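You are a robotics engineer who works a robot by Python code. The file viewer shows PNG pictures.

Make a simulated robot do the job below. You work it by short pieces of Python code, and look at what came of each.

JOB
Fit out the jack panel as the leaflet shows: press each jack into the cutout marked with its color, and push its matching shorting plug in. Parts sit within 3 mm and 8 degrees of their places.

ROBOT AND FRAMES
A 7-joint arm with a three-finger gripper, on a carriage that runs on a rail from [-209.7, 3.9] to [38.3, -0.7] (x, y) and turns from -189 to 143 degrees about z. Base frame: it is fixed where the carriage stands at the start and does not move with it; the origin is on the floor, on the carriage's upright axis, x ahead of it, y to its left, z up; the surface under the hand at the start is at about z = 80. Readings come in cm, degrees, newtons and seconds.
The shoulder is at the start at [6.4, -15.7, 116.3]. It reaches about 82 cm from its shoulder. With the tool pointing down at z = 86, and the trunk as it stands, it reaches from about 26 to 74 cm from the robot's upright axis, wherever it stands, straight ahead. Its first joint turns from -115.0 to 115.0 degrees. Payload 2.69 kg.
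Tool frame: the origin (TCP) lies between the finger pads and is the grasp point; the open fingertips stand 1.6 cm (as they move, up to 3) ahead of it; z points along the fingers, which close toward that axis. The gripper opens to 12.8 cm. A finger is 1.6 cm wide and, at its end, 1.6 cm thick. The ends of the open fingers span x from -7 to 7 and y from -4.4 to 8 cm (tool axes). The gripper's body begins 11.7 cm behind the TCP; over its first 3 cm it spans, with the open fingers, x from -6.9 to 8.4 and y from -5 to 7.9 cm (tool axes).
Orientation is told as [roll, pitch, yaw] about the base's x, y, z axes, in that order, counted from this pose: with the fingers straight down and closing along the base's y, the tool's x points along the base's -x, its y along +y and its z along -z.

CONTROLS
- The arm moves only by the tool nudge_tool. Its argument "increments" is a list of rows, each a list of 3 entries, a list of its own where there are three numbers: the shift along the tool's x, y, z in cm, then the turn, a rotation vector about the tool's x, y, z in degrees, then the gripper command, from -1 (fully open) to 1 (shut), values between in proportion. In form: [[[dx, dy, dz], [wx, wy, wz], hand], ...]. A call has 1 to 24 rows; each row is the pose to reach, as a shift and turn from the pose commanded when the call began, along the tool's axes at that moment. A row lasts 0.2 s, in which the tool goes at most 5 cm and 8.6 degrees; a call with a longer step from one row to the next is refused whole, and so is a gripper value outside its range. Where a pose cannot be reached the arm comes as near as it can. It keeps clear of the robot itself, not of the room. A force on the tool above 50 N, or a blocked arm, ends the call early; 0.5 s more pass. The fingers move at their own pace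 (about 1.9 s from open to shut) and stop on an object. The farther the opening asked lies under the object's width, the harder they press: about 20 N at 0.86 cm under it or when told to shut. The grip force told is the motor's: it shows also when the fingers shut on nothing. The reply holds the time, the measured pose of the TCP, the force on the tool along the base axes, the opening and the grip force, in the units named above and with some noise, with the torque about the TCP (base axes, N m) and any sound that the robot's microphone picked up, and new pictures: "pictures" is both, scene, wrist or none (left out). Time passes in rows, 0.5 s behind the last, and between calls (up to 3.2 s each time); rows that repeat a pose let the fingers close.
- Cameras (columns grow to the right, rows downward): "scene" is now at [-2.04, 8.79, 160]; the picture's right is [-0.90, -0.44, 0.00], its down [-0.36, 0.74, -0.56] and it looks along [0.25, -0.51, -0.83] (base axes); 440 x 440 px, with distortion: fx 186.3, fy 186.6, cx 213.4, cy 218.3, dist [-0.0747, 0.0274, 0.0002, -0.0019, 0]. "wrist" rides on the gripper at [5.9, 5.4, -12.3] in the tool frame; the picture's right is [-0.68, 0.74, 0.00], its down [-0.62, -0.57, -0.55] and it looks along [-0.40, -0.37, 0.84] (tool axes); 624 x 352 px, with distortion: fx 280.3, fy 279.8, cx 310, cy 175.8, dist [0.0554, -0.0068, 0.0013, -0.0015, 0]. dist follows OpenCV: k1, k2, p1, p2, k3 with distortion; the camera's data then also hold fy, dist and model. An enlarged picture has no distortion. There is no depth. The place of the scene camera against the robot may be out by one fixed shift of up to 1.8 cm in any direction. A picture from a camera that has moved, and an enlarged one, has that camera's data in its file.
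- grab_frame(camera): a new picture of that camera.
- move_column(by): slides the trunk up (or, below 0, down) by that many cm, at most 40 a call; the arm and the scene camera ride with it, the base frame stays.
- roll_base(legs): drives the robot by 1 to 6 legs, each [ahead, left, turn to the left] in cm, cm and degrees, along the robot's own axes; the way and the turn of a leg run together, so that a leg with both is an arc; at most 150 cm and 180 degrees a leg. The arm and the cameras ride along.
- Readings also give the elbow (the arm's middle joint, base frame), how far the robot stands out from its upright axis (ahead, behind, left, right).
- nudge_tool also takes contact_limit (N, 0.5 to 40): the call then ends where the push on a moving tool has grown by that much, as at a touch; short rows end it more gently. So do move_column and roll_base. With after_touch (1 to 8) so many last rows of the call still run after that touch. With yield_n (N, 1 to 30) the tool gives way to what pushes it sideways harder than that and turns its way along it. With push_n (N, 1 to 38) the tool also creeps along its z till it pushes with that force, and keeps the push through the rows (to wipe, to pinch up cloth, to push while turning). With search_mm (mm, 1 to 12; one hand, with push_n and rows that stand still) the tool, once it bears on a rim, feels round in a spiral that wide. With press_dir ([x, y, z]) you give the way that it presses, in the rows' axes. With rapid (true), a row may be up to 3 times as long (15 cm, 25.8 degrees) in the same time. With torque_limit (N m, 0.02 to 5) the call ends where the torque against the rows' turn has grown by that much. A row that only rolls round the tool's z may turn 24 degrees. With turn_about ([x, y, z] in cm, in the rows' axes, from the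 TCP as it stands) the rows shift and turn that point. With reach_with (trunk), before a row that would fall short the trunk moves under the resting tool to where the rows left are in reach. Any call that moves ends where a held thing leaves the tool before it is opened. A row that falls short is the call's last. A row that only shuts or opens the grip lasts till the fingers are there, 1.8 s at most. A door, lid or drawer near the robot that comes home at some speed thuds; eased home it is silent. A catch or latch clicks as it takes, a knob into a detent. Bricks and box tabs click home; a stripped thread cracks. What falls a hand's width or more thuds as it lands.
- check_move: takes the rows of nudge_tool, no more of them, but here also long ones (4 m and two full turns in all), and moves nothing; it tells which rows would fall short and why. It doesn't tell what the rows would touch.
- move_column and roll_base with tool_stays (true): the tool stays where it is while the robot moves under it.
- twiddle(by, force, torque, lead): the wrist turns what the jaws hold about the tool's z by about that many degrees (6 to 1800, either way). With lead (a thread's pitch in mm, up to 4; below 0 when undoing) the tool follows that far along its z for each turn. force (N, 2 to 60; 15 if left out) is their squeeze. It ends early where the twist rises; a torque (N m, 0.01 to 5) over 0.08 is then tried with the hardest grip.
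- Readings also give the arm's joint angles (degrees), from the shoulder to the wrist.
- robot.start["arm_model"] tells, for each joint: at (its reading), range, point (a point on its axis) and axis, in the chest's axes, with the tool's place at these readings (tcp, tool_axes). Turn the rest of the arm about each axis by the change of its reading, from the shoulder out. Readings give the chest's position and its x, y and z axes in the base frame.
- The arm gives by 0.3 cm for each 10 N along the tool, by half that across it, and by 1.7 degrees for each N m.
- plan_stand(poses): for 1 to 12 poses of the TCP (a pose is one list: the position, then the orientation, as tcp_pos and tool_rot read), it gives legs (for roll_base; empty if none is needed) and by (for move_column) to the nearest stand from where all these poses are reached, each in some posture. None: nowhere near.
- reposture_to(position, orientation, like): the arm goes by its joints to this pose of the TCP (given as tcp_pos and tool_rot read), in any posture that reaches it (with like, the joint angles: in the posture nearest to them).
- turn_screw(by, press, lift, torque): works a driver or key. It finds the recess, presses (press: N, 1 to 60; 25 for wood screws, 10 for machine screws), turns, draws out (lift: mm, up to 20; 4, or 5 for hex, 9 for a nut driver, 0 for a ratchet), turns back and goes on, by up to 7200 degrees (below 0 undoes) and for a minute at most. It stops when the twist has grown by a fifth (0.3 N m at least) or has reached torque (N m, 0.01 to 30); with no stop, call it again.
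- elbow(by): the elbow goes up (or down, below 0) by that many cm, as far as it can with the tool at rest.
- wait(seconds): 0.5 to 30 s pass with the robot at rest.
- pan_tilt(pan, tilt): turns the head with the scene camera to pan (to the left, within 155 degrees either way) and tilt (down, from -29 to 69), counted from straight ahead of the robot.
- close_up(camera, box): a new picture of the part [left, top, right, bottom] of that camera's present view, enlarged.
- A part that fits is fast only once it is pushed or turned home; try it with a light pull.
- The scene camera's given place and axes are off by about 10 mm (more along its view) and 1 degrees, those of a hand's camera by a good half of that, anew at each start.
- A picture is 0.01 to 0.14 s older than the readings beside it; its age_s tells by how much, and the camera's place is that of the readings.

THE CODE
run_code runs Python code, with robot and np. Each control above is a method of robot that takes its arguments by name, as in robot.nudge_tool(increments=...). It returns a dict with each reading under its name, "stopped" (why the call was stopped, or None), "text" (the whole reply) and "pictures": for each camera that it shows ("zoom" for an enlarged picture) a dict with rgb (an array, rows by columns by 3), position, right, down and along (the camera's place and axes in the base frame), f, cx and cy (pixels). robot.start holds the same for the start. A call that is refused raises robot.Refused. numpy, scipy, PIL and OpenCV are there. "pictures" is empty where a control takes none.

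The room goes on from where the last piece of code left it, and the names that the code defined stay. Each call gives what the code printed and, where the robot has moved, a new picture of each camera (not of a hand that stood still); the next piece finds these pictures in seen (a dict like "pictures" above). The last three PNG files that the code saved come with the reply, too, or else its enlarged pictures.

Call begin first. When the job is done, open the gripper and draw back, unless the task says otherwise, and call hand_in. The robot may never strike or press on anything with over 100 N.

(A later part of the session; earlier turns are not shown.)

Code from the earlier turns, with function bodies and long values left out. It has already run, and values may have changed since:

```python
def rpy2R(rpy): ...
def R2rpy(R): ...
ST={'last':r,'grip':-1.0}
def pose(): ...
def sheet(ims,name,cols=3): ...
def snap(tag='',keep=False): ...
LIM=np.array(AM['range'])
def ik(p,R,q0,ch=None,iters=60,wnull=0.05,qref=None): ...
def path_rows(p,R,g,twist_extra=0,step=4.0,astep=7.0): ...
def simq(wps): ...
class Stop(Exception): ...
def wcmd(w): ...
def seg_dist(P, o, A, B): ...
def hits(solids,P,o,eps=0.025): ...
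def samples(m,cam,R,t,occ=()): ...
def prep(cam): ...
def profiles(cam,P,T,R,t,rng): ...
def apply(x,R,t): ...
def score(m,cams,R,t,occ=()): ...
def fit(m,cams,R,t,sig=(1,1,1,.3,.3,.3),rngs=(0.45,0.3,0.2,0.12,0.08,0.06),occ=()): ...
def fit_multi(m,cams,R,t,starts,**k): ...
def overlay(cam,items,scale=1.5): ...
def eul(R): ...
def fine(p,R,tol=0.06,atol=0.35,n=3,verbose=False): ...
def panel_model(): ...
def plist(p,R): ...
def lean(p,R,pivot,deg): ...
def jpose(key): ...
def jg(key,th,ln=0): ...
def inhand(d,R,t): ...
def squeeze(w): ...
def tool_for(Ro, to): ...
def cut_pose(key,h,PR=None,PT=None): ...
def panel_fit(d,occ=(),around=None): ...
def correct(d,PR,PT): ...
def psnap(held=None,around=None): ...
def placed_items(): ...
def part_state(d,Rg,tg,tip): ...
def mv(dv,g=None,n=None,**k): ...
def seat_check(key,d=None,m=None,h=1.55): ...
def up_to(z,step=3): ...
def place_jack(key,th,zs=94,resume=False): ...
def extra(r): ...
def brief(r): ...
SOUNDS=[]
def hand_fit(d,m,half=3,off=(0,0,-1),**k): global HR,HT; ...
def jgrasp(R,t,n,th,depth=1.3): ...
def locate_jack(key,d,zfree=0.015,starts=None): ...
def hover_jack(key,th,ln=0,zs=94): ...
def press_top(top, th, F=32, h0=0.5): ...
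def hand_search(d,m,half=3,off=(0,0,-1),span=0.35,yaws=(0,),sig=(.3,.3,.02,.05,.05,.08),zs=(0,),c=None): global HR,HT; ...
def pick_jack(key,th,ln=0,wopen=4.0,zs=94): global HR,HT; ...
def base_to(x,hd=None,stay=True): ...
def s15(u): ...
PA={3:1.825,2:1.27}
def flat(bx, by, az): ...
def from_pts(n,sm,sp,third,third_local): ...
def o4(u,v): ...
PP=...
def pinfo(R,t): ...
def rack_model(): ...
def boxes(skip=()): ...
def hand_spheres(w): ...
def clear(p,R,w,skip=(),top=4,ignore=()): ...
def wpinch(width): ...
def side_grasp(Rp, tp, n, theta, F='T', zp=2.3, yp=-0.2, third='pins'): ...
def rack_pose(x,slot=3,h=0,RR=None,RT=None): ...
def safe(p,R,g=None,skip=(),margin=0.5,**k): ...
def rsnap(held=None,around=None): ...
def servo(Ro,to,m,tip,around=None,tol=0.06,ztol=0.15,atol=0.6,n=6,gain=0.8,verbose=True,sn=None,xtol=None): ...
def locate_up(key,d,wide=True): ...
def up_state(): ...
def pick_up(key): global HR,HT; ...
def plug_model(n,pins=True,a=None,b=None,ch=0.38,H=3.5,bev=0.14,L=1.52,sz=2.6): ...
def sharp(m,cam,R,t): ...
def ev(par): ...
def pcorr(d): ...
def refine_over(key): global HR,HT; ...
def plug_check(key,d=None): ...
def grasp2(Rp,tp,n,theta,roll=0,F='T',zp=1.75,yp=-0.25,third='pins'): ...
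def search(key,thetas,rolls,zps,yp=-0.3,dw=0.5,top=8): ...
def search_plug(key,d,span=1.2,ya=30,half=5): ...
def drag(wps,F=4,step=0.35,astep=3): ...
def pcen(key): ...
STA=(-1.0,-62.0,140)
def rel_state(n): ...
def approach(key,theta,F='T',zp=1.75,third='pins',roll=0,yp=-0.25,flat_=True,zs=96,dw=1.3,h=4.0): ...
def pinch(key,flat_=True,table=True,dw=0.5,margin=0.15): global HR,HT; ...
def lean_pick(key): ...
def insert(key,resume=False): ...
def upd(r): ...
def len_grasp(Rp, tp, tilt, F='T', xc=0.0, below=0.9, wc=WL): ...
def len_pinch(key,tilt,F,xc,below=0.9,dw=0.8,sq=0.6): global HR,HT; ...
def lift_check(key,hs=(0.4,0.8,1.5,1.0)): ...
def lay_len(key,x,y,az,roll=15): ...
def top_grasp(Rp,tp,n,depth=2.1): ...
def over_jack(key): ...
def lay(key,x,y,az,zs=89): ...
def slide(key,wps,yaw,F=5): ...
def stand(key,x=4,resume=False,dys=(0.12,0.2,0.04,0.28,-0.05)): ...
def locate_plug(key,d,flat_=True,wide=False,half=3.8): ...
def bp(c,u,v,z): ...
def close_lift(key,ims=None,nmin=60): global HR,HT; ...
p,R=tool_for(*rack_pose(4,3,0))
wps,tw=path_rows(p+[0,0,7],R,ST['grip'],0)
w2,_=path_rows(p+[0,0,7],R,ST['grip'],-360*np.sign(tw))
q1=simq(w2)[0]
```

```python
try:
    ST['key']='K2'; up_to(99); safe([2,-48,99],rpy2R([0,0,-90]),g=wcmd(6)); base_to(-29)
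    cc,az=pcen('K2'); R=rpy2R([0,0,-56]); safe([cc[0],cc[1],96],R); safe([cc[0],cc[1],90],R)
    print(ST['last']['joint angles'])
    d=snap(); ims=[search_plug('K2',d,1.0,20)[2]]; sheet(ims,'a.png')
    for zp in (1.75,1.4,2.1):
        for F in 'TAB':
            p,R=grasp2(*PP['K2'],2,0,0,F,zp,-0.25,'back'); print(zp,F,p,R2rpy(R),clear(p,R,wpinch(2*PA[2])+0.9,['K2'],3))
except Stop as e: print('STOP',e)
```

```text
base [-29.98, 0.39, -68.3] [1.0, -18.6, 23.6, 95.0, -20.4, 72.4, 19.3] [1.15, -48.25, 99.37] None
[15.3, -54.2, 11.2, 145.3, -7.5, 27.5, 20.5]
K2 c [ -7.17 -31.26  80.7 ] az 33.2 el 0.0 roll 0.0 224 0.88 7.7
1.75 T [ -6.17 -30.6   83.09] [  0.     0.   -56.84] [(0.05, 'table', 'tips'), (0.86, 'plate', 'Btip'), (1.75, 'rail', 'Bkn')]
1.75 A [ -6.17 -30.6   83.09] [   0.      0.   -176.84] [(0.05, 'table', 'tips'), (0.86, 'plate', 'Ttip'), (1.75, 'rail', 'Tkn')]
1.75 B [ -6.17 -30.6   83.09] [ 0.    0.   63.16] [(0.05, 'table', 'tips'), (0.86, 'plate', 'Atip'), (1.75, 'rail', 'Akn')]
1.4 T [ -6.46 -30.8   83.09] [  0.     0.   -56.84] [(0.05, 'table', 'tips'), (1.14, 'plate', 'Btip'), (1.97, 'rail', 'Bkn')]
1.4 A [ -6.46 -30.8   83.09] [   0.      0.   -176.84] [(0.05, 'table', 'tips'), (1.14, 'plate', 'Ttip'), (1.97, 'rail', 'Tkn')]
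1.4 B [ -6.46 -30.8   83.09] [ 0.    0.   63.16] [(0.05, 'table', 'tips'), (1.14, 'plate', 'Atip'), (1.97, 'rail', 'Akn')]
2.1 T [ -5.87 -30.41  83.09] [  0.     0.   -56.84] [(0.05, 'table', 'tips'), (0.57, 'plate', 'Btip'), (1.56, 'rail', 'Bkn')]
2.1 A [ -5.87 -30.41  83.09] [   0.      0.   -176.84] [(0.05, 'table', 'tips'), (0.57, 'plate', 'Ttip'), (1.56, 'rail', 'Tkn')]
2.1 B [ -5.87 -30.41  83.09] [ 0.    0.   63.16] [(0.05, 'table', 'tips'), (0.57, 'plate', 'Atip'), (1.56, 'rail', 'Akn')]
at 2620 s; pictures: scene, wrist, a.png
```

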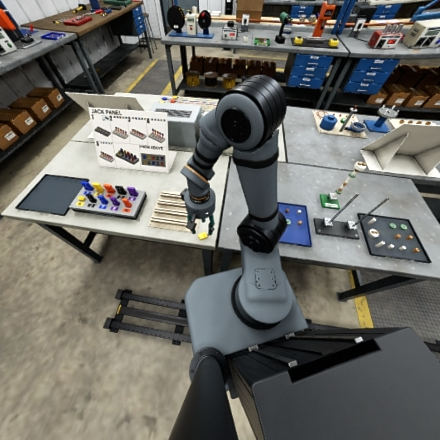

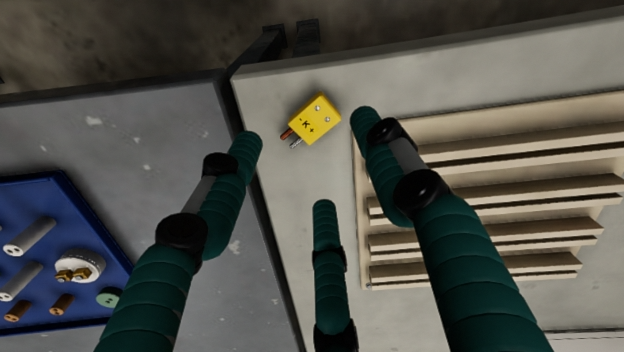

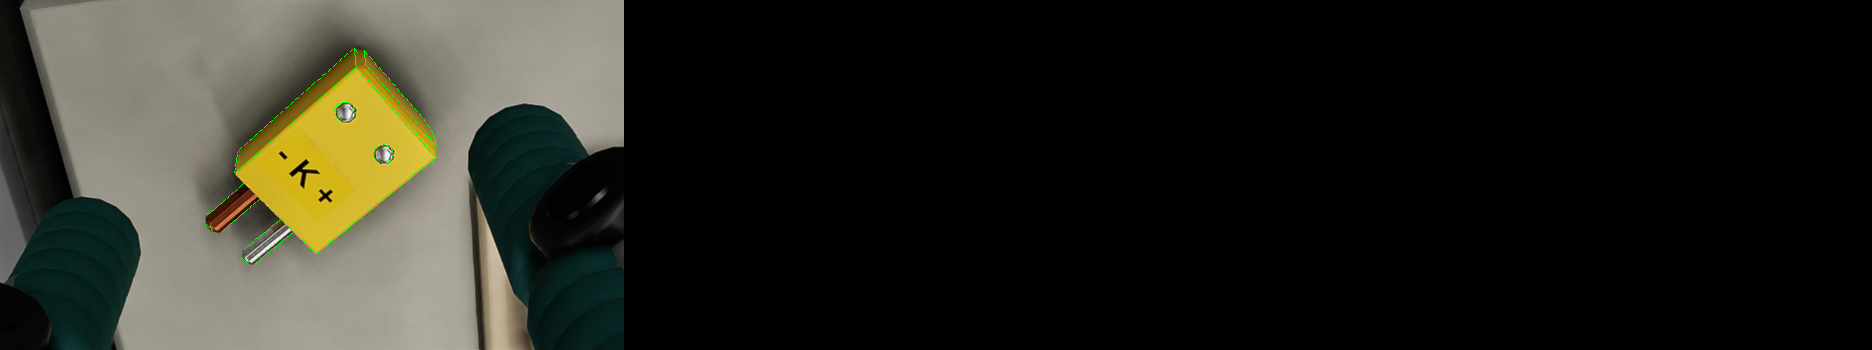

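```python
print(LIM.T)
try:
    up_to(95); base_to(-34)
    ims=[approach('K2',0,'T',zp=1.75,third='back')]; ims+=pinch('K2'); sheet(ims,'a.png'); print(ST['last']['joint angles'])
    p,R=tool_for(*flat(*STA)); q0=np.array(ST['last']['joint angles'],float); print(ik(p+[0,0,4],R,q0,qref=q0,iters=100))
except Stop as e: print('STOP',e)
```

```text
[[-112. -135.  -18.    2. -164. -164. -172.]
 [ 112.  135.  155.  147.  164.  164.  172.]]
base [-33.55, 0.98, -68.1] [14.8, -58.3, 7.6, 132.8, -12.2, 46.3, 19.7] [-7.3, -31.0, 94.96] None
K2 c [ -7.18 -31.22  80.7 ] az 33.2 el 0.0 roll 0.0 163 0.91 7.55
K2 c [ -7.17 -31.21  80.7 ] az 33.3 el 0.0 roll 0.0 174 0.86 7.49
over plan [ 0.02 -0.01 -0.08] True
K2 c [ -7.21 -31.19  80.71] az 33.1 el 0.1 roll 0.0 141 0.86 7.66
before shift [-0.09 -0.1  -0.04] rot [-0.27  0.32  0.3 ]
grip 3.02 19.7
3.02 20.2 shift [-0.01 -0.11 -0.06] rot [ 0.06  0.93 -0.62] 109 0.86
[17.6, -63.5, 26.0, 136.0, -5.0, 20.4, 29.5]
(array([   8.62,  -19.69,   58.51,   59.69,  -20.77,   72.43, -127.85]), np.float64(2.122472333595362e-14), np.float64(1.0915944161535318e-14))
at 2648 s; pictures: scene, wrist, a.png
```

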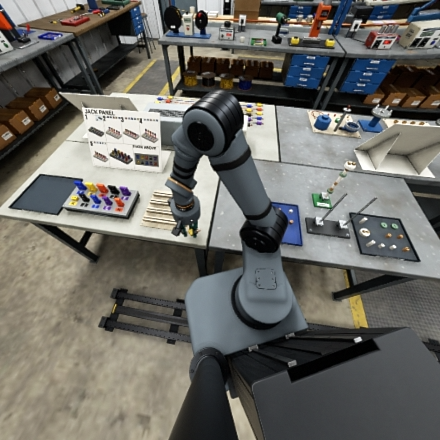

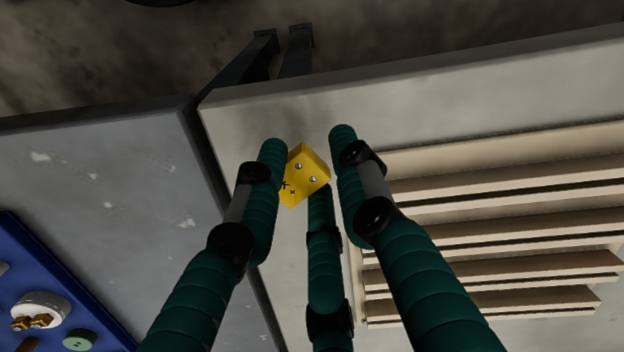

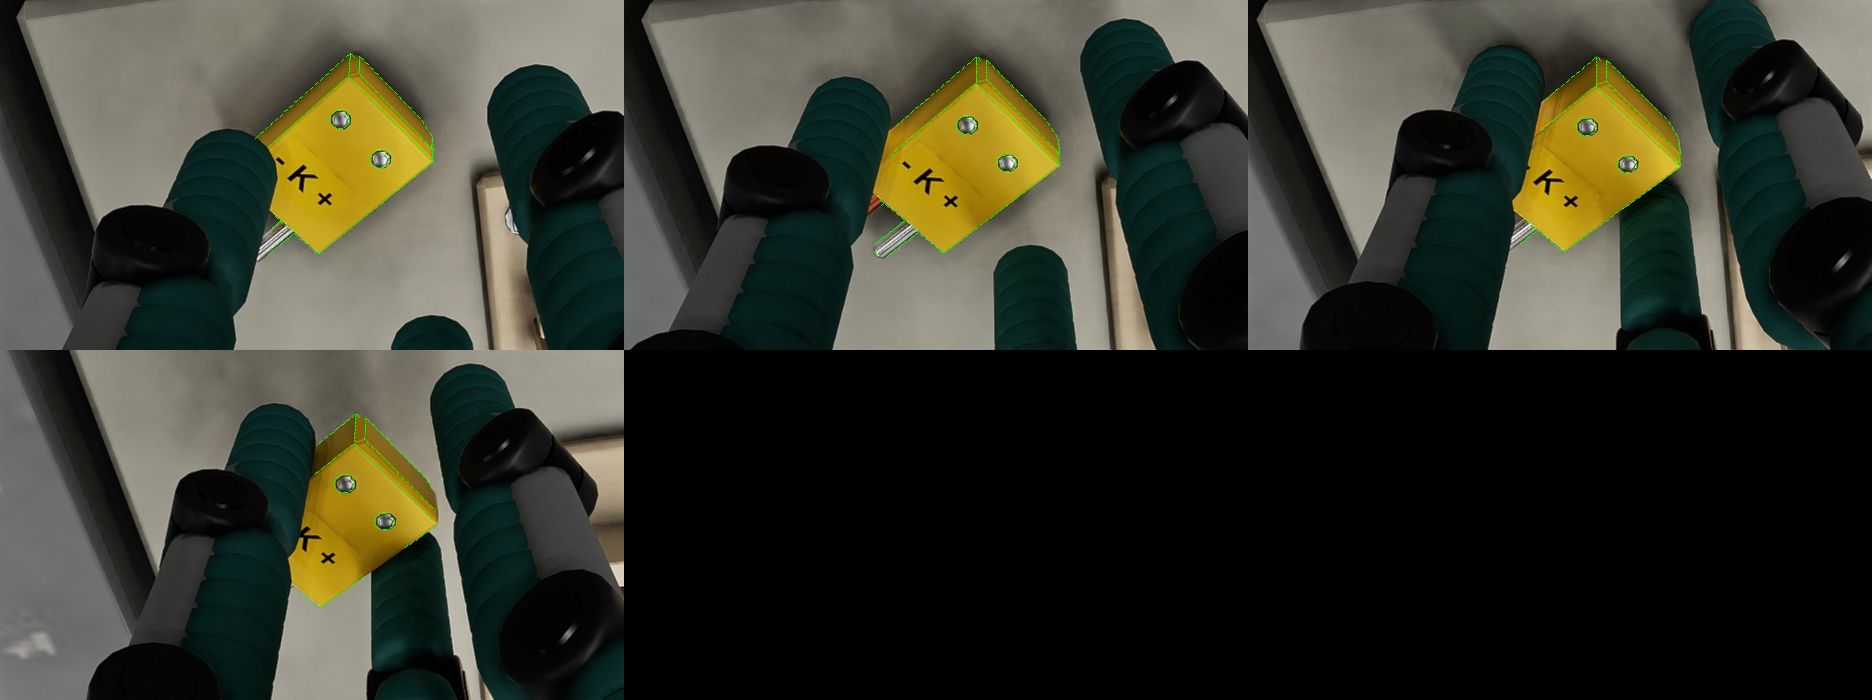

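```python
try:
    ims=lay('K2',*STA,zs=88); up_to(96); safe(pose()[0]+[0,5,0],rpy2R([0,0,-70])); base_to(15); ims+=lean_pick('K2'); sheet(ims,'a.png'); print(ST['last']['joint angles'])
except Stop as e: print('STOP',e)
```

```text
laid (array([-0.21, -0.04, -0.  ]), array([ 0.08, -0.07, -0.05])) True
K2 c [ -1.08 -62.14  80.7 ] az 140.3 el 0.0 roll -0.0 162 0.77 7.29
base [15.16, -0.33, -67.7] [46.9, -5.7, 29.0, 95.6, -17.6, 64.8, -57.0] [-1.68, -56.34, 95.91] None
K2 c [ -1.14 -62.18  80.7 ] az 140.1 el -0.0 roll 0.0 100 0.96 7.92
K2 c [ -1.12 -62.06  80.7 ] az 140.2 el -0.0 roll -0.0 161 0.85 7.68
over plan [-0.    0.14  0.27] True
K2 c [ -1.1  -62.06  80.7 ] az 140.6 el 0.0 roll 0.0 174 0.8 7.64
before shift [-0.08  0.28 -0.1 ] rot [ 0.17 -0.47  0.11]
grip 2.98 19.8
2.98 19.6 shift [-0.04  0.28 -0.15] rot [-0.2  -0.28  1.08] 143 0.94
[56.6, 11.4, 60.2, 95.0, 48.6, 72.0, -81.5]
at 2707 s; pictures: scene, wrist, a.png
```

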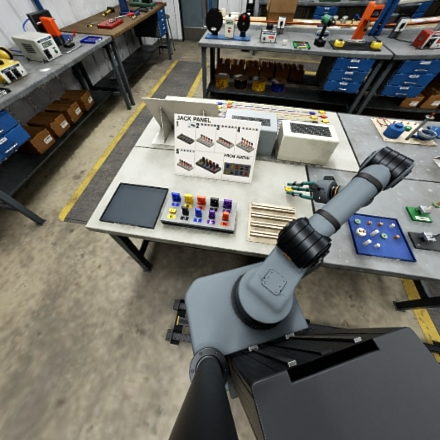

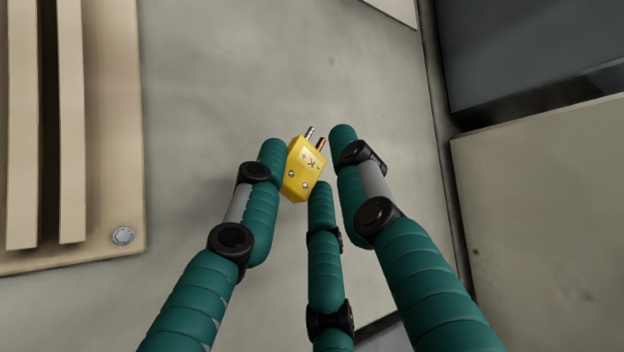

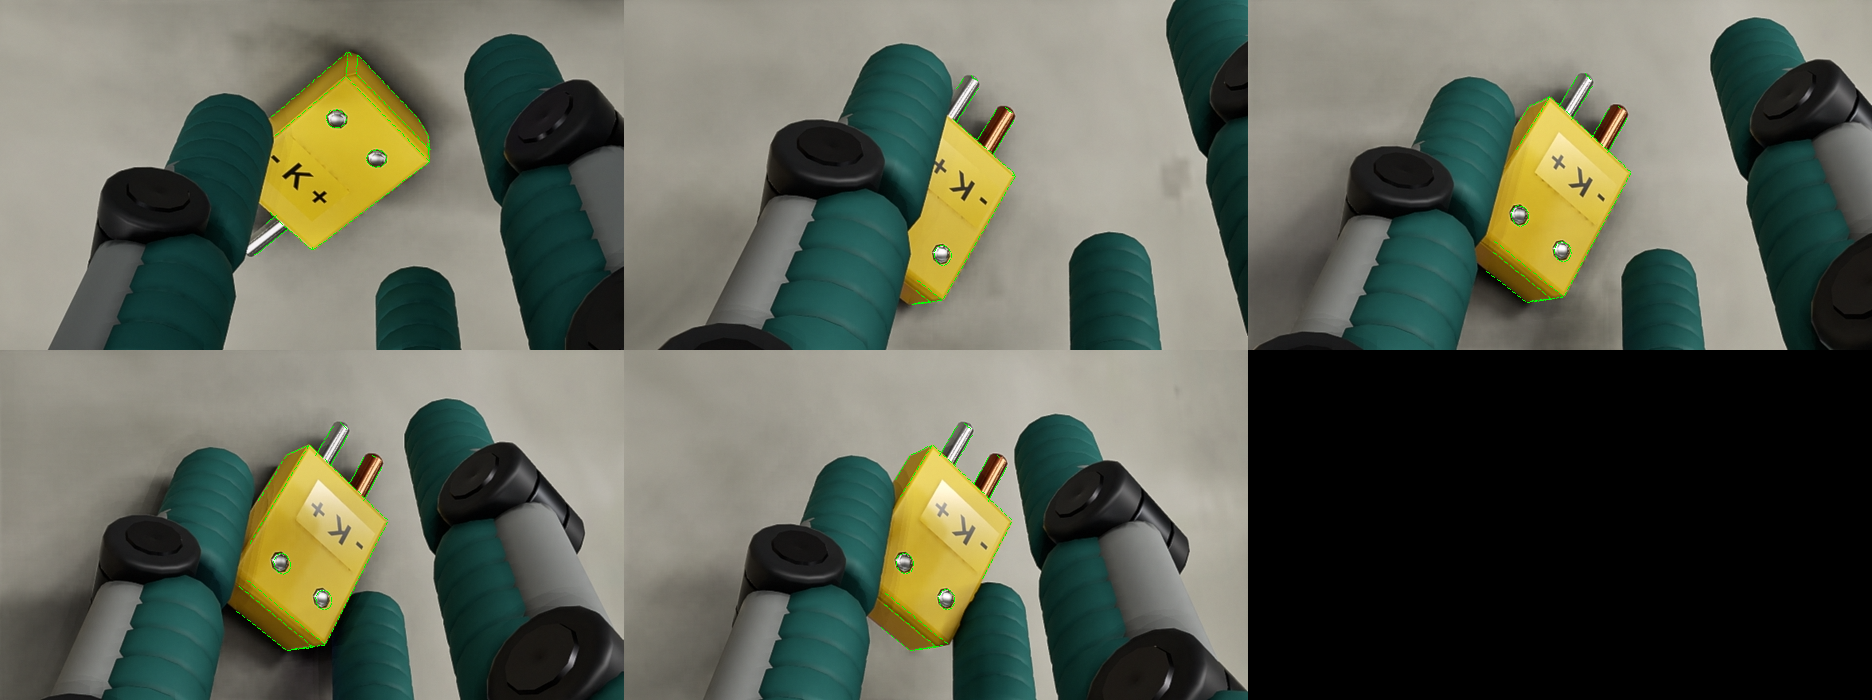

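```python
try:
    ims=stand('K2',dys=(0.1,0.04,0.16,0.1,0.22,-0.03)); sheet(ims,'a.png'); ims+=pick_up('K2'); sheet(ims,'a.png'); print(ST['last']['joint angles'])
except Stop as e: print('STOP',e)
```

```text
over rack shift [-0.04  0.28 -0.14] rot [-0.27  0.03  1.84] 140 0.96 [-0.04  0.13  0.09]
servo 1 err [-0.07  0.06  0.06] rot [0.01 0.16 0.19]
in rack 0.1 [0.16 0.08 0.01] [0.7  0.29 0.31] 0.93
K2 [  4.01 -51.2   82.41] [-0.11  0.11 -3.09] 204 0.91 7.17
K2 [  4.   -51.21  82.41] [-0.15  0.09 -2.98] 183 0.76 7.23
K2 [  3.98 -51.2   82.41] [-0.15  0.09 -3.47] 175 0.9 7.21
before [ 0.08 -0.76  4.23] [-0.22 -0.13 -0.54]
  1.57 17.4 [ 0.01 -0.75  4.23] [ 0.78  0.15 -1.49] 74 0.89
  1.57 17.2 [-0.02 -0.76  4.22] [ 0.4   0.89 -0.95] 76 0.89
[51.8, -21.2, 25.6, 118.3, -10.2, 41.7, -16.7]
at 2760 s; pictures: scene, wrist, a.png
```

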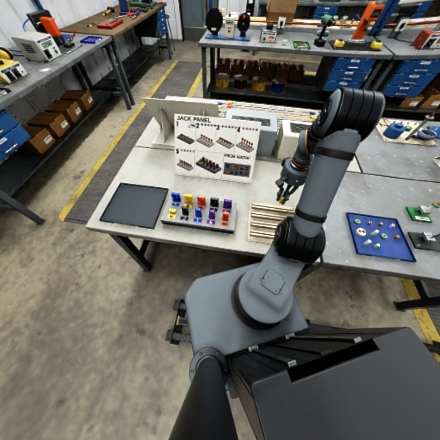

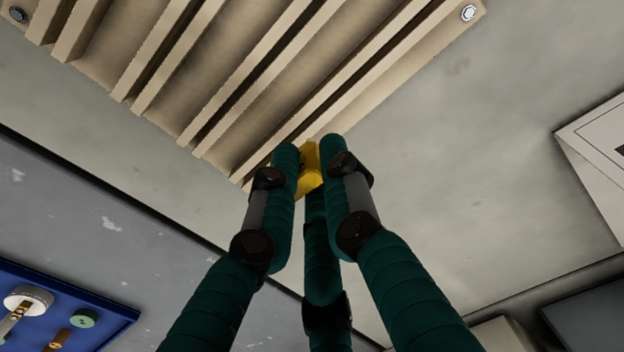

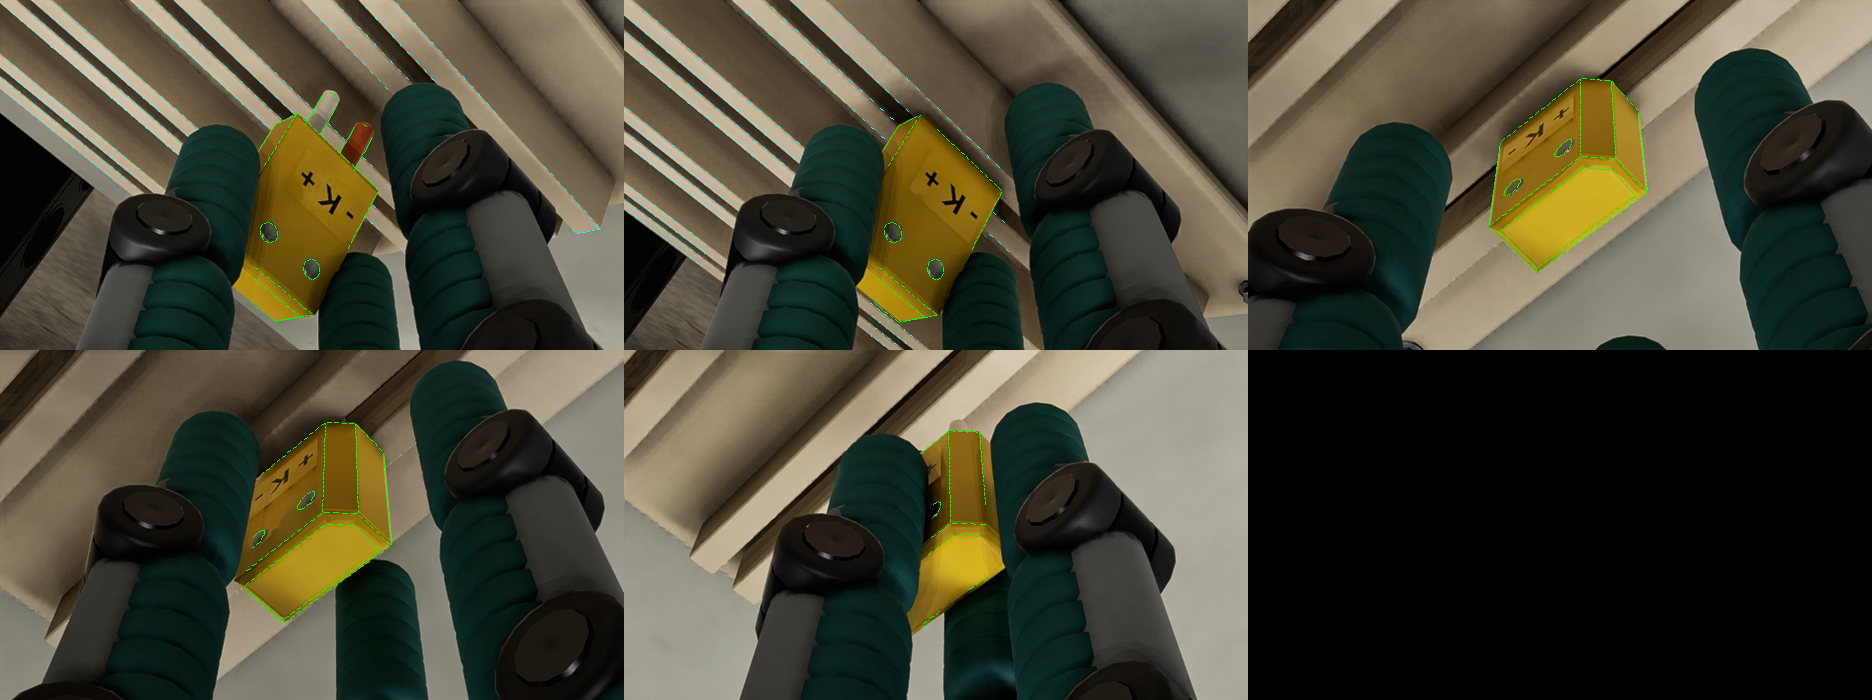

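```python
try:
    ims=insert('K2'); sheet(ims,'a.png'); print(ST['last']['joint angles'])
except Stop as e: print('STOP',e)
```

```text
lifted 1.57 [-0.05 -0.76  4.22] [0.04 1.44 0.59] 76 0.93
over jack 1.57 [-0.05 -0.78  4.22] [0.05 1.59 1.39] 68 0.85 [ 0.    0.02 -0.04]
in hand [-0.02 -0.77  4.2 ] [0.14 1.69 0.92] {'n': 70, 'inl': 0.86, 'sd': array([0.03, 0.01, 0.04, 0.28, 0.55, 0.96])}
jack [0.   0.01 0.  ] [ 0.01 -0.   -1.37] 132 0.98
servo 6 err [-0.03  0.03  0.07] rot [0.1  0.19 0.09]
 first push [-0.02  0.01 -0.5 ] [-0.55  0.47  0.06] [-3.08, -1.4, -1.83] True
   ## 2795.9 heard: snap
 second push [ 0.03  0.   -0.02] [-0.41  0.06 -0.27] [-3.22, -1.45, 11.55] False
t 2806.9 pos [53.45, -40.92, 91.76] rot [0.1, -0.1, -121.1] F [0.1, -1.0, 5.2] T [-0.04, -0.02, 0.03] w 0.41 0.3 stop stopped in row 18: the force on the tool changed by as much as was ask
K2 plug offset [-0.01  0.02 -0.01] [-0.24  0.07  0.67] 214 0.83
[-3.9, -28.3, 26.5, 105.1, -15.1, 56.5, 70.4]
at 2809 s; pictures: scene, wrist, a.png
```

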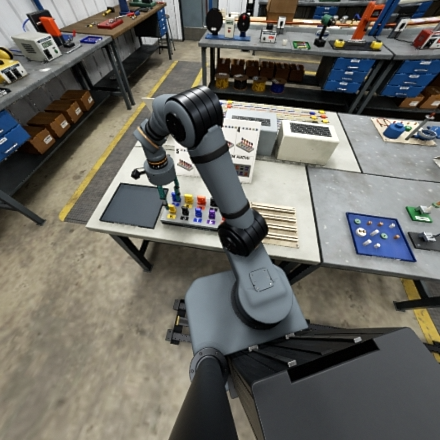

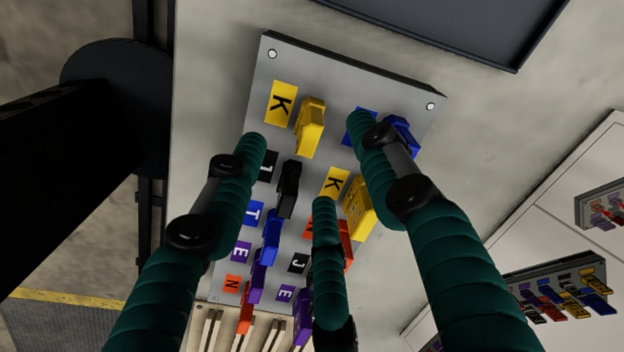

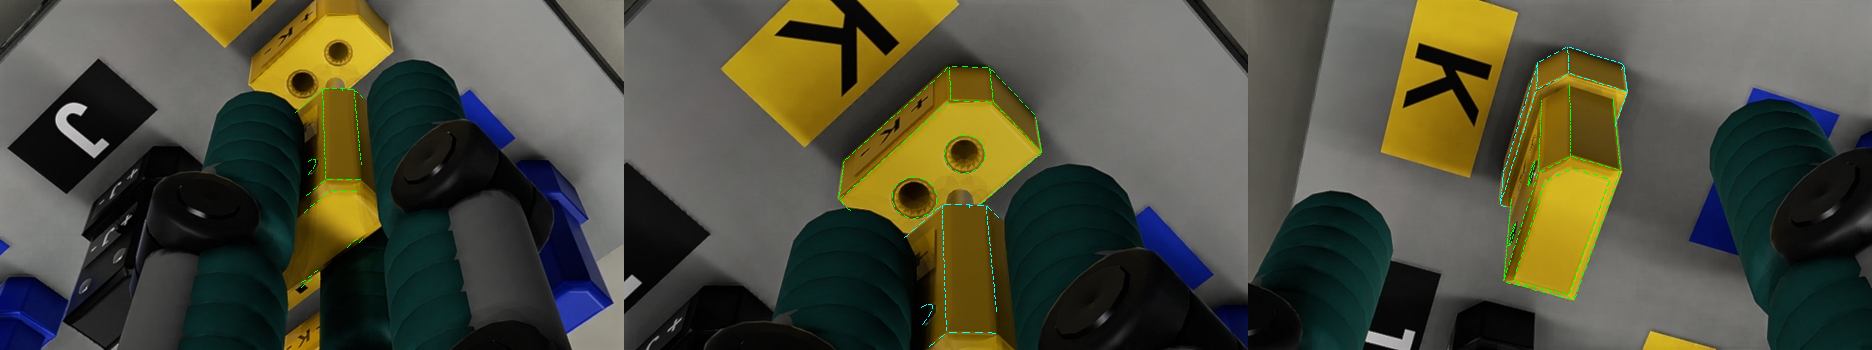

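```python
print(SOUNDS)
try:
    up_to(100); ims=[]
    for a,b in [('K2','T3'),('J2','K3'),('T2','N3'),('E2','J3'),('N2','E3')]:
        c0=cut_pose(b,0)[1]; safe([c0[0],c0[1]+2.5,97.5],rpy2R([0,0,-56]),g=-1.0)
        d=psnap(None,cut_pose(a,0)[1])
        for k_ in (a,b): 
            ims.append(plug_check(k_,d))
    sheet(ims[:6],'a.png'); sheet(ims[6:],'b.png')
except Stop as e: print('STOP',e)
```

```text
[(302.5, 'heard: snap'), (367.8, 'heard: snap'), (413.0, 'heard: snap'), (468.6, 'heard: snap'), (526.3, 'heard: snap'), (601.1, 'heard: snap'), (661.9, 'heard: snap'), (718.0, 'heard: snap'), (885.3, 'heard: snap'), (1082.7, 'heard: snap'), (1443.5, 'heard: snap'), (1652.1, 'heard: snap'), (1847.5, 'heard: snap'), (2051.2, 'heard: snap'), (2242.2, 'heard: snap'), (2424.3, 'heard: snap'), (2589.2, 'heard: snap'), (2795.9, 'heard: snap')]
K2 plug offset [0.03 0.02 0.06] [-0.35  0.2  -0.54] 192 0.82
T3 plug offset [0.05 0.01 0.12] [0.27 0.11 0.44] 204 0.87
J2 plug offset [0.03 0.01 0.02] [-0.24  0.15  0.65] 188 0.86
K3 plug offset [ 0.03 -0.    0.1 ] [ 0.05  0.09 -0.85] 226 0.73
T2 plug offset [0.01 0.02 0.08] [-0.4   0.27  0.44] 190 0.81
N3 plug offset [0.04 0.01 0.12] [ 0.23  0.04 -0.88] 199 0.87
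E2 plug offset [-0.03  0.02  0.06] [-0.34 -0.05  0.99] 193 0.8
J3 plug offset [0.02 0.01 0.09] [ 0.05  0.03 -1.09] 176 0.76
N2 plug offset [-0.04  0.03  0.08] [-0.23  0.47 -0.37] 176 0.82
E3 plug offset [-0.05  0.01  0.11] [ 0.26  0.06 -0.06] 195 0.91
at 2818 s; pictures: scene, wrist, a.png, b.png
```

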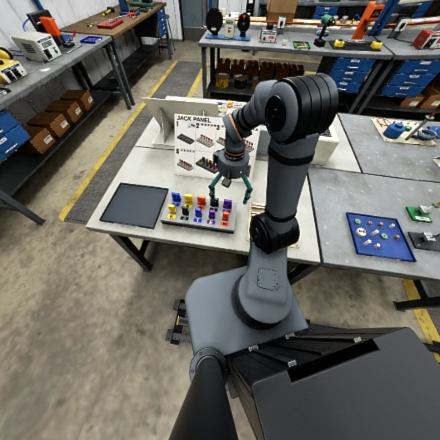

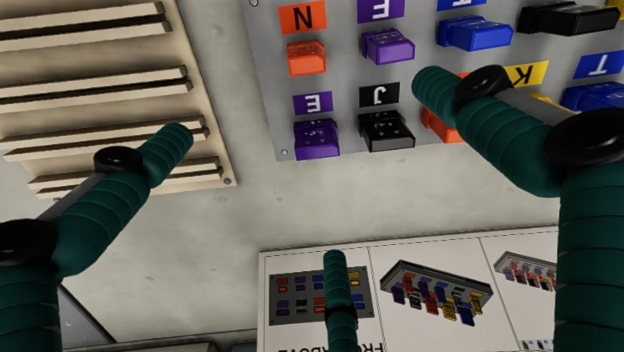

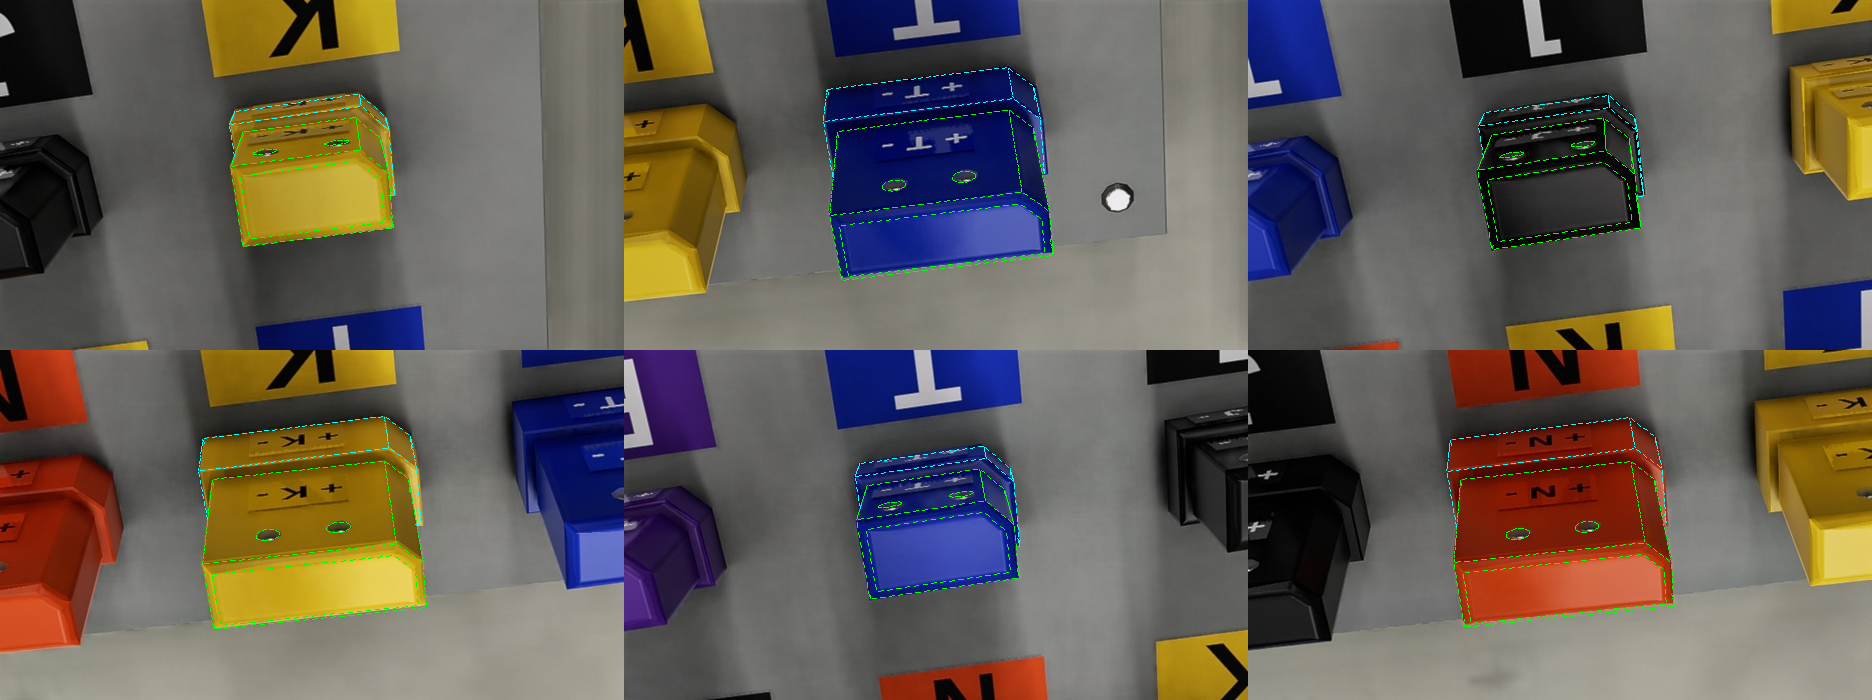

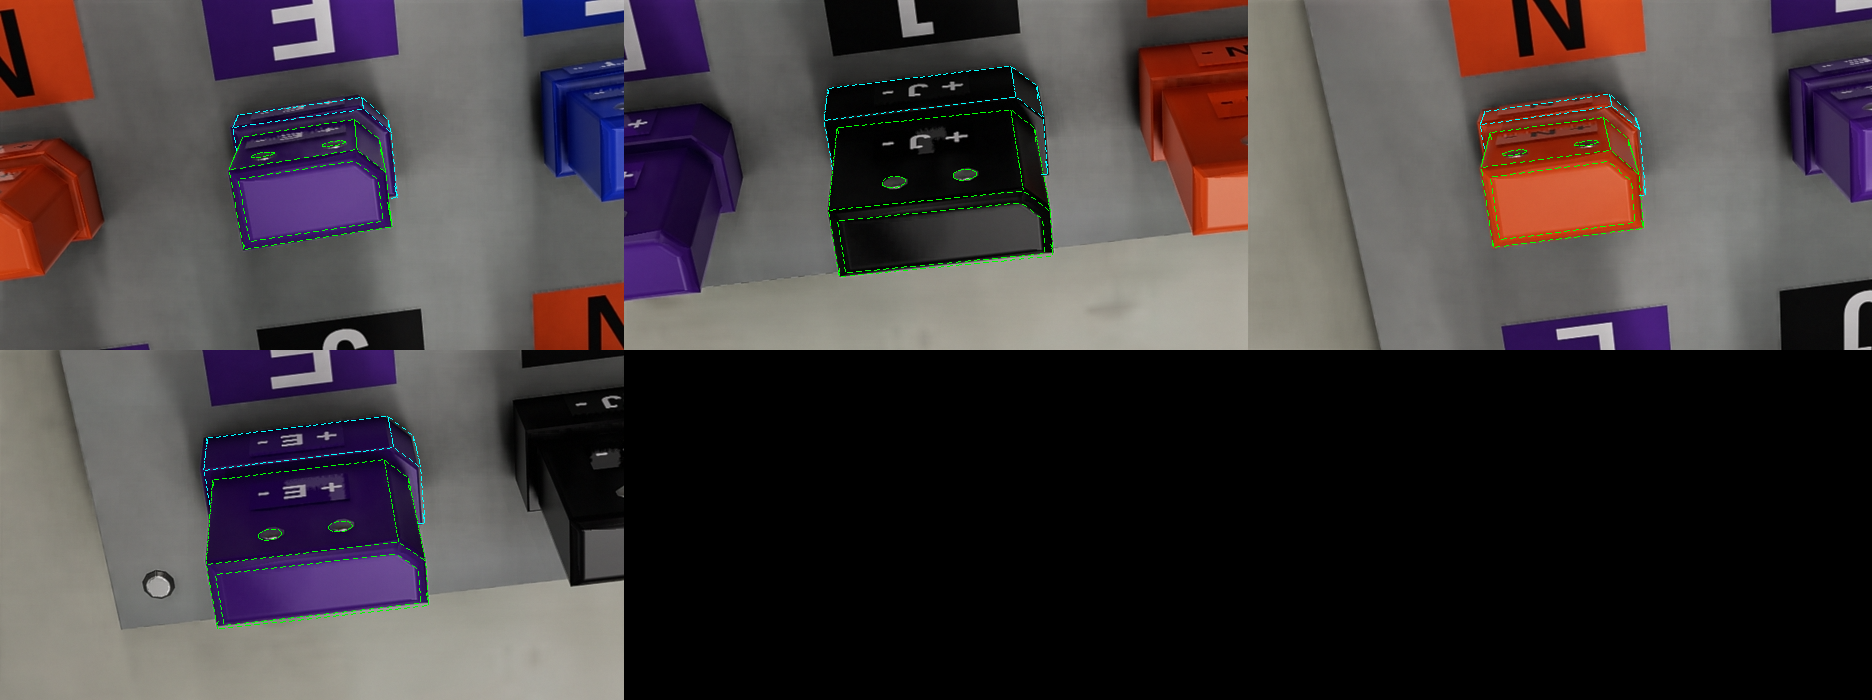

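```python
try:
    up_to(108); safe([2,-46,110],rpy2R([0,0,-60]),g=-1.0)
except Stop as e: print('STOP',e)
r=upd(robot.wait(seconds=3)); print(r['tcp_pos'],r['grip_width'],r['mean force'])
from PIL import Image
a=robot.close_up(camera='scene',box=[155,180,245,245])['pictures']['zoom']['rgb']; b=robot.close_up(camera='scene',box=[168,108,262,188])['pictures']['zoom']['rgb']
Image.fromarray(a).resize((a.shape[1]*2,a.shape[0]*2),Image.LANCZOS).save('a.png'); Image.fromarray(b).resize((b.shape[1]*2,b.shape[0]*2),Image.LANCZOS).save('b.png')
```

```text
[2.14, -46.33, 109.66] 12.8 [-0.1, -0.16, -0.03]
at 2824 s; pictures: scene, wrist, a.png, b.png
```

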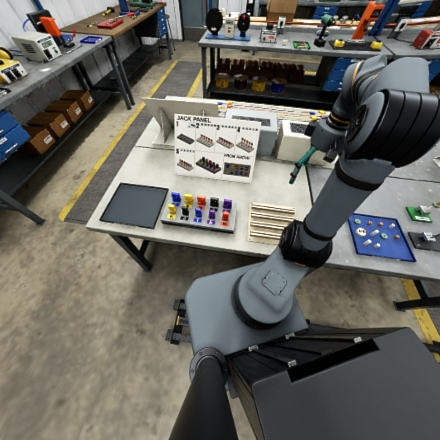

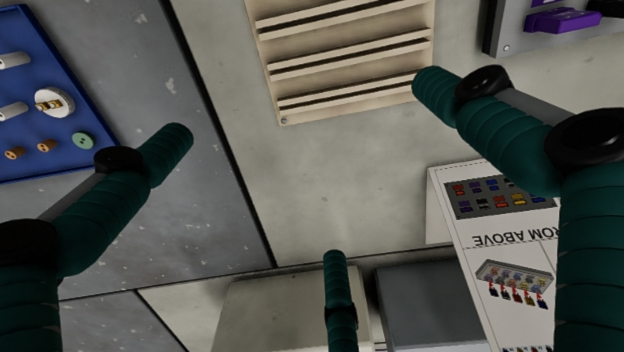

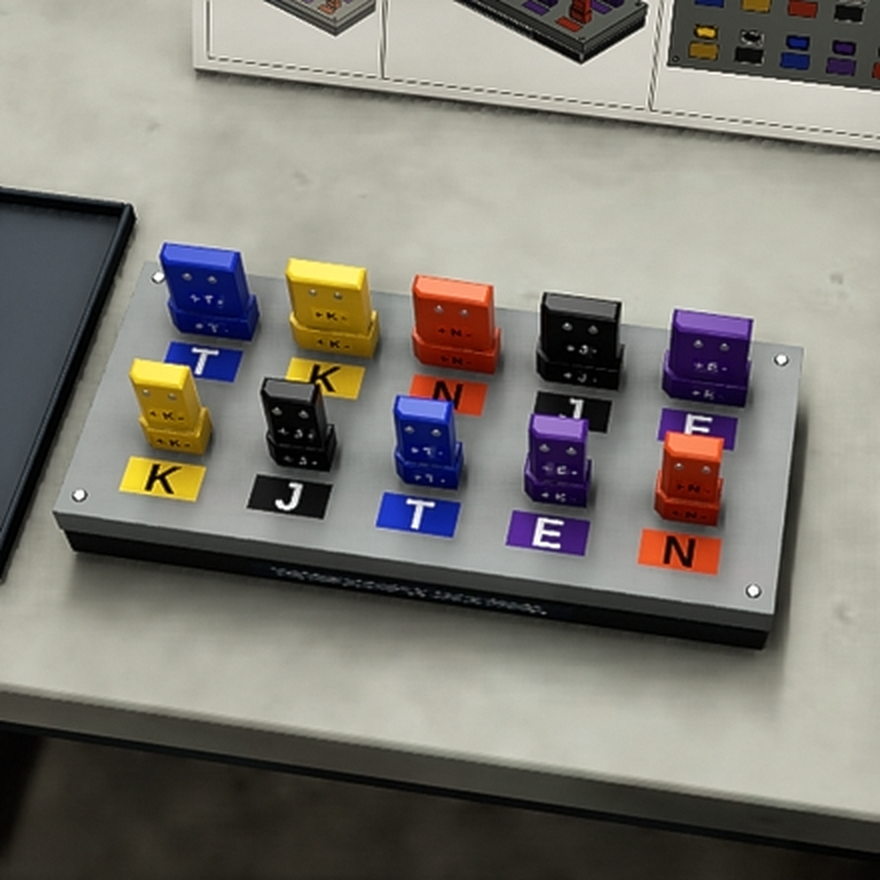

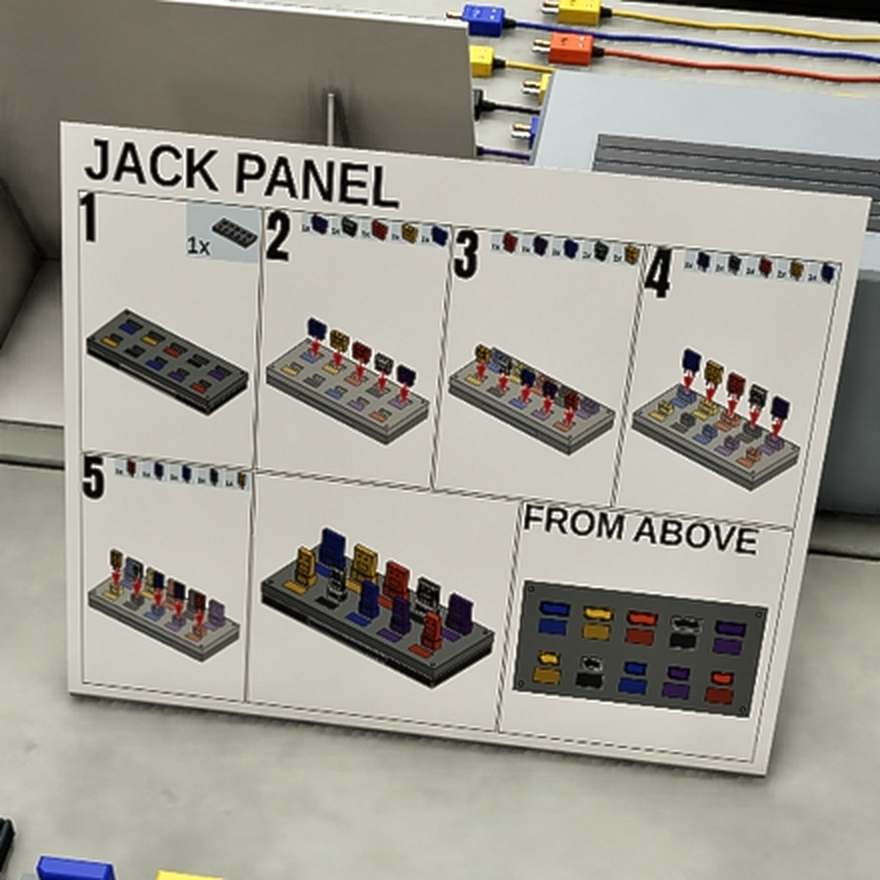

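Request:
hand_in()

```text
Handed in.
```

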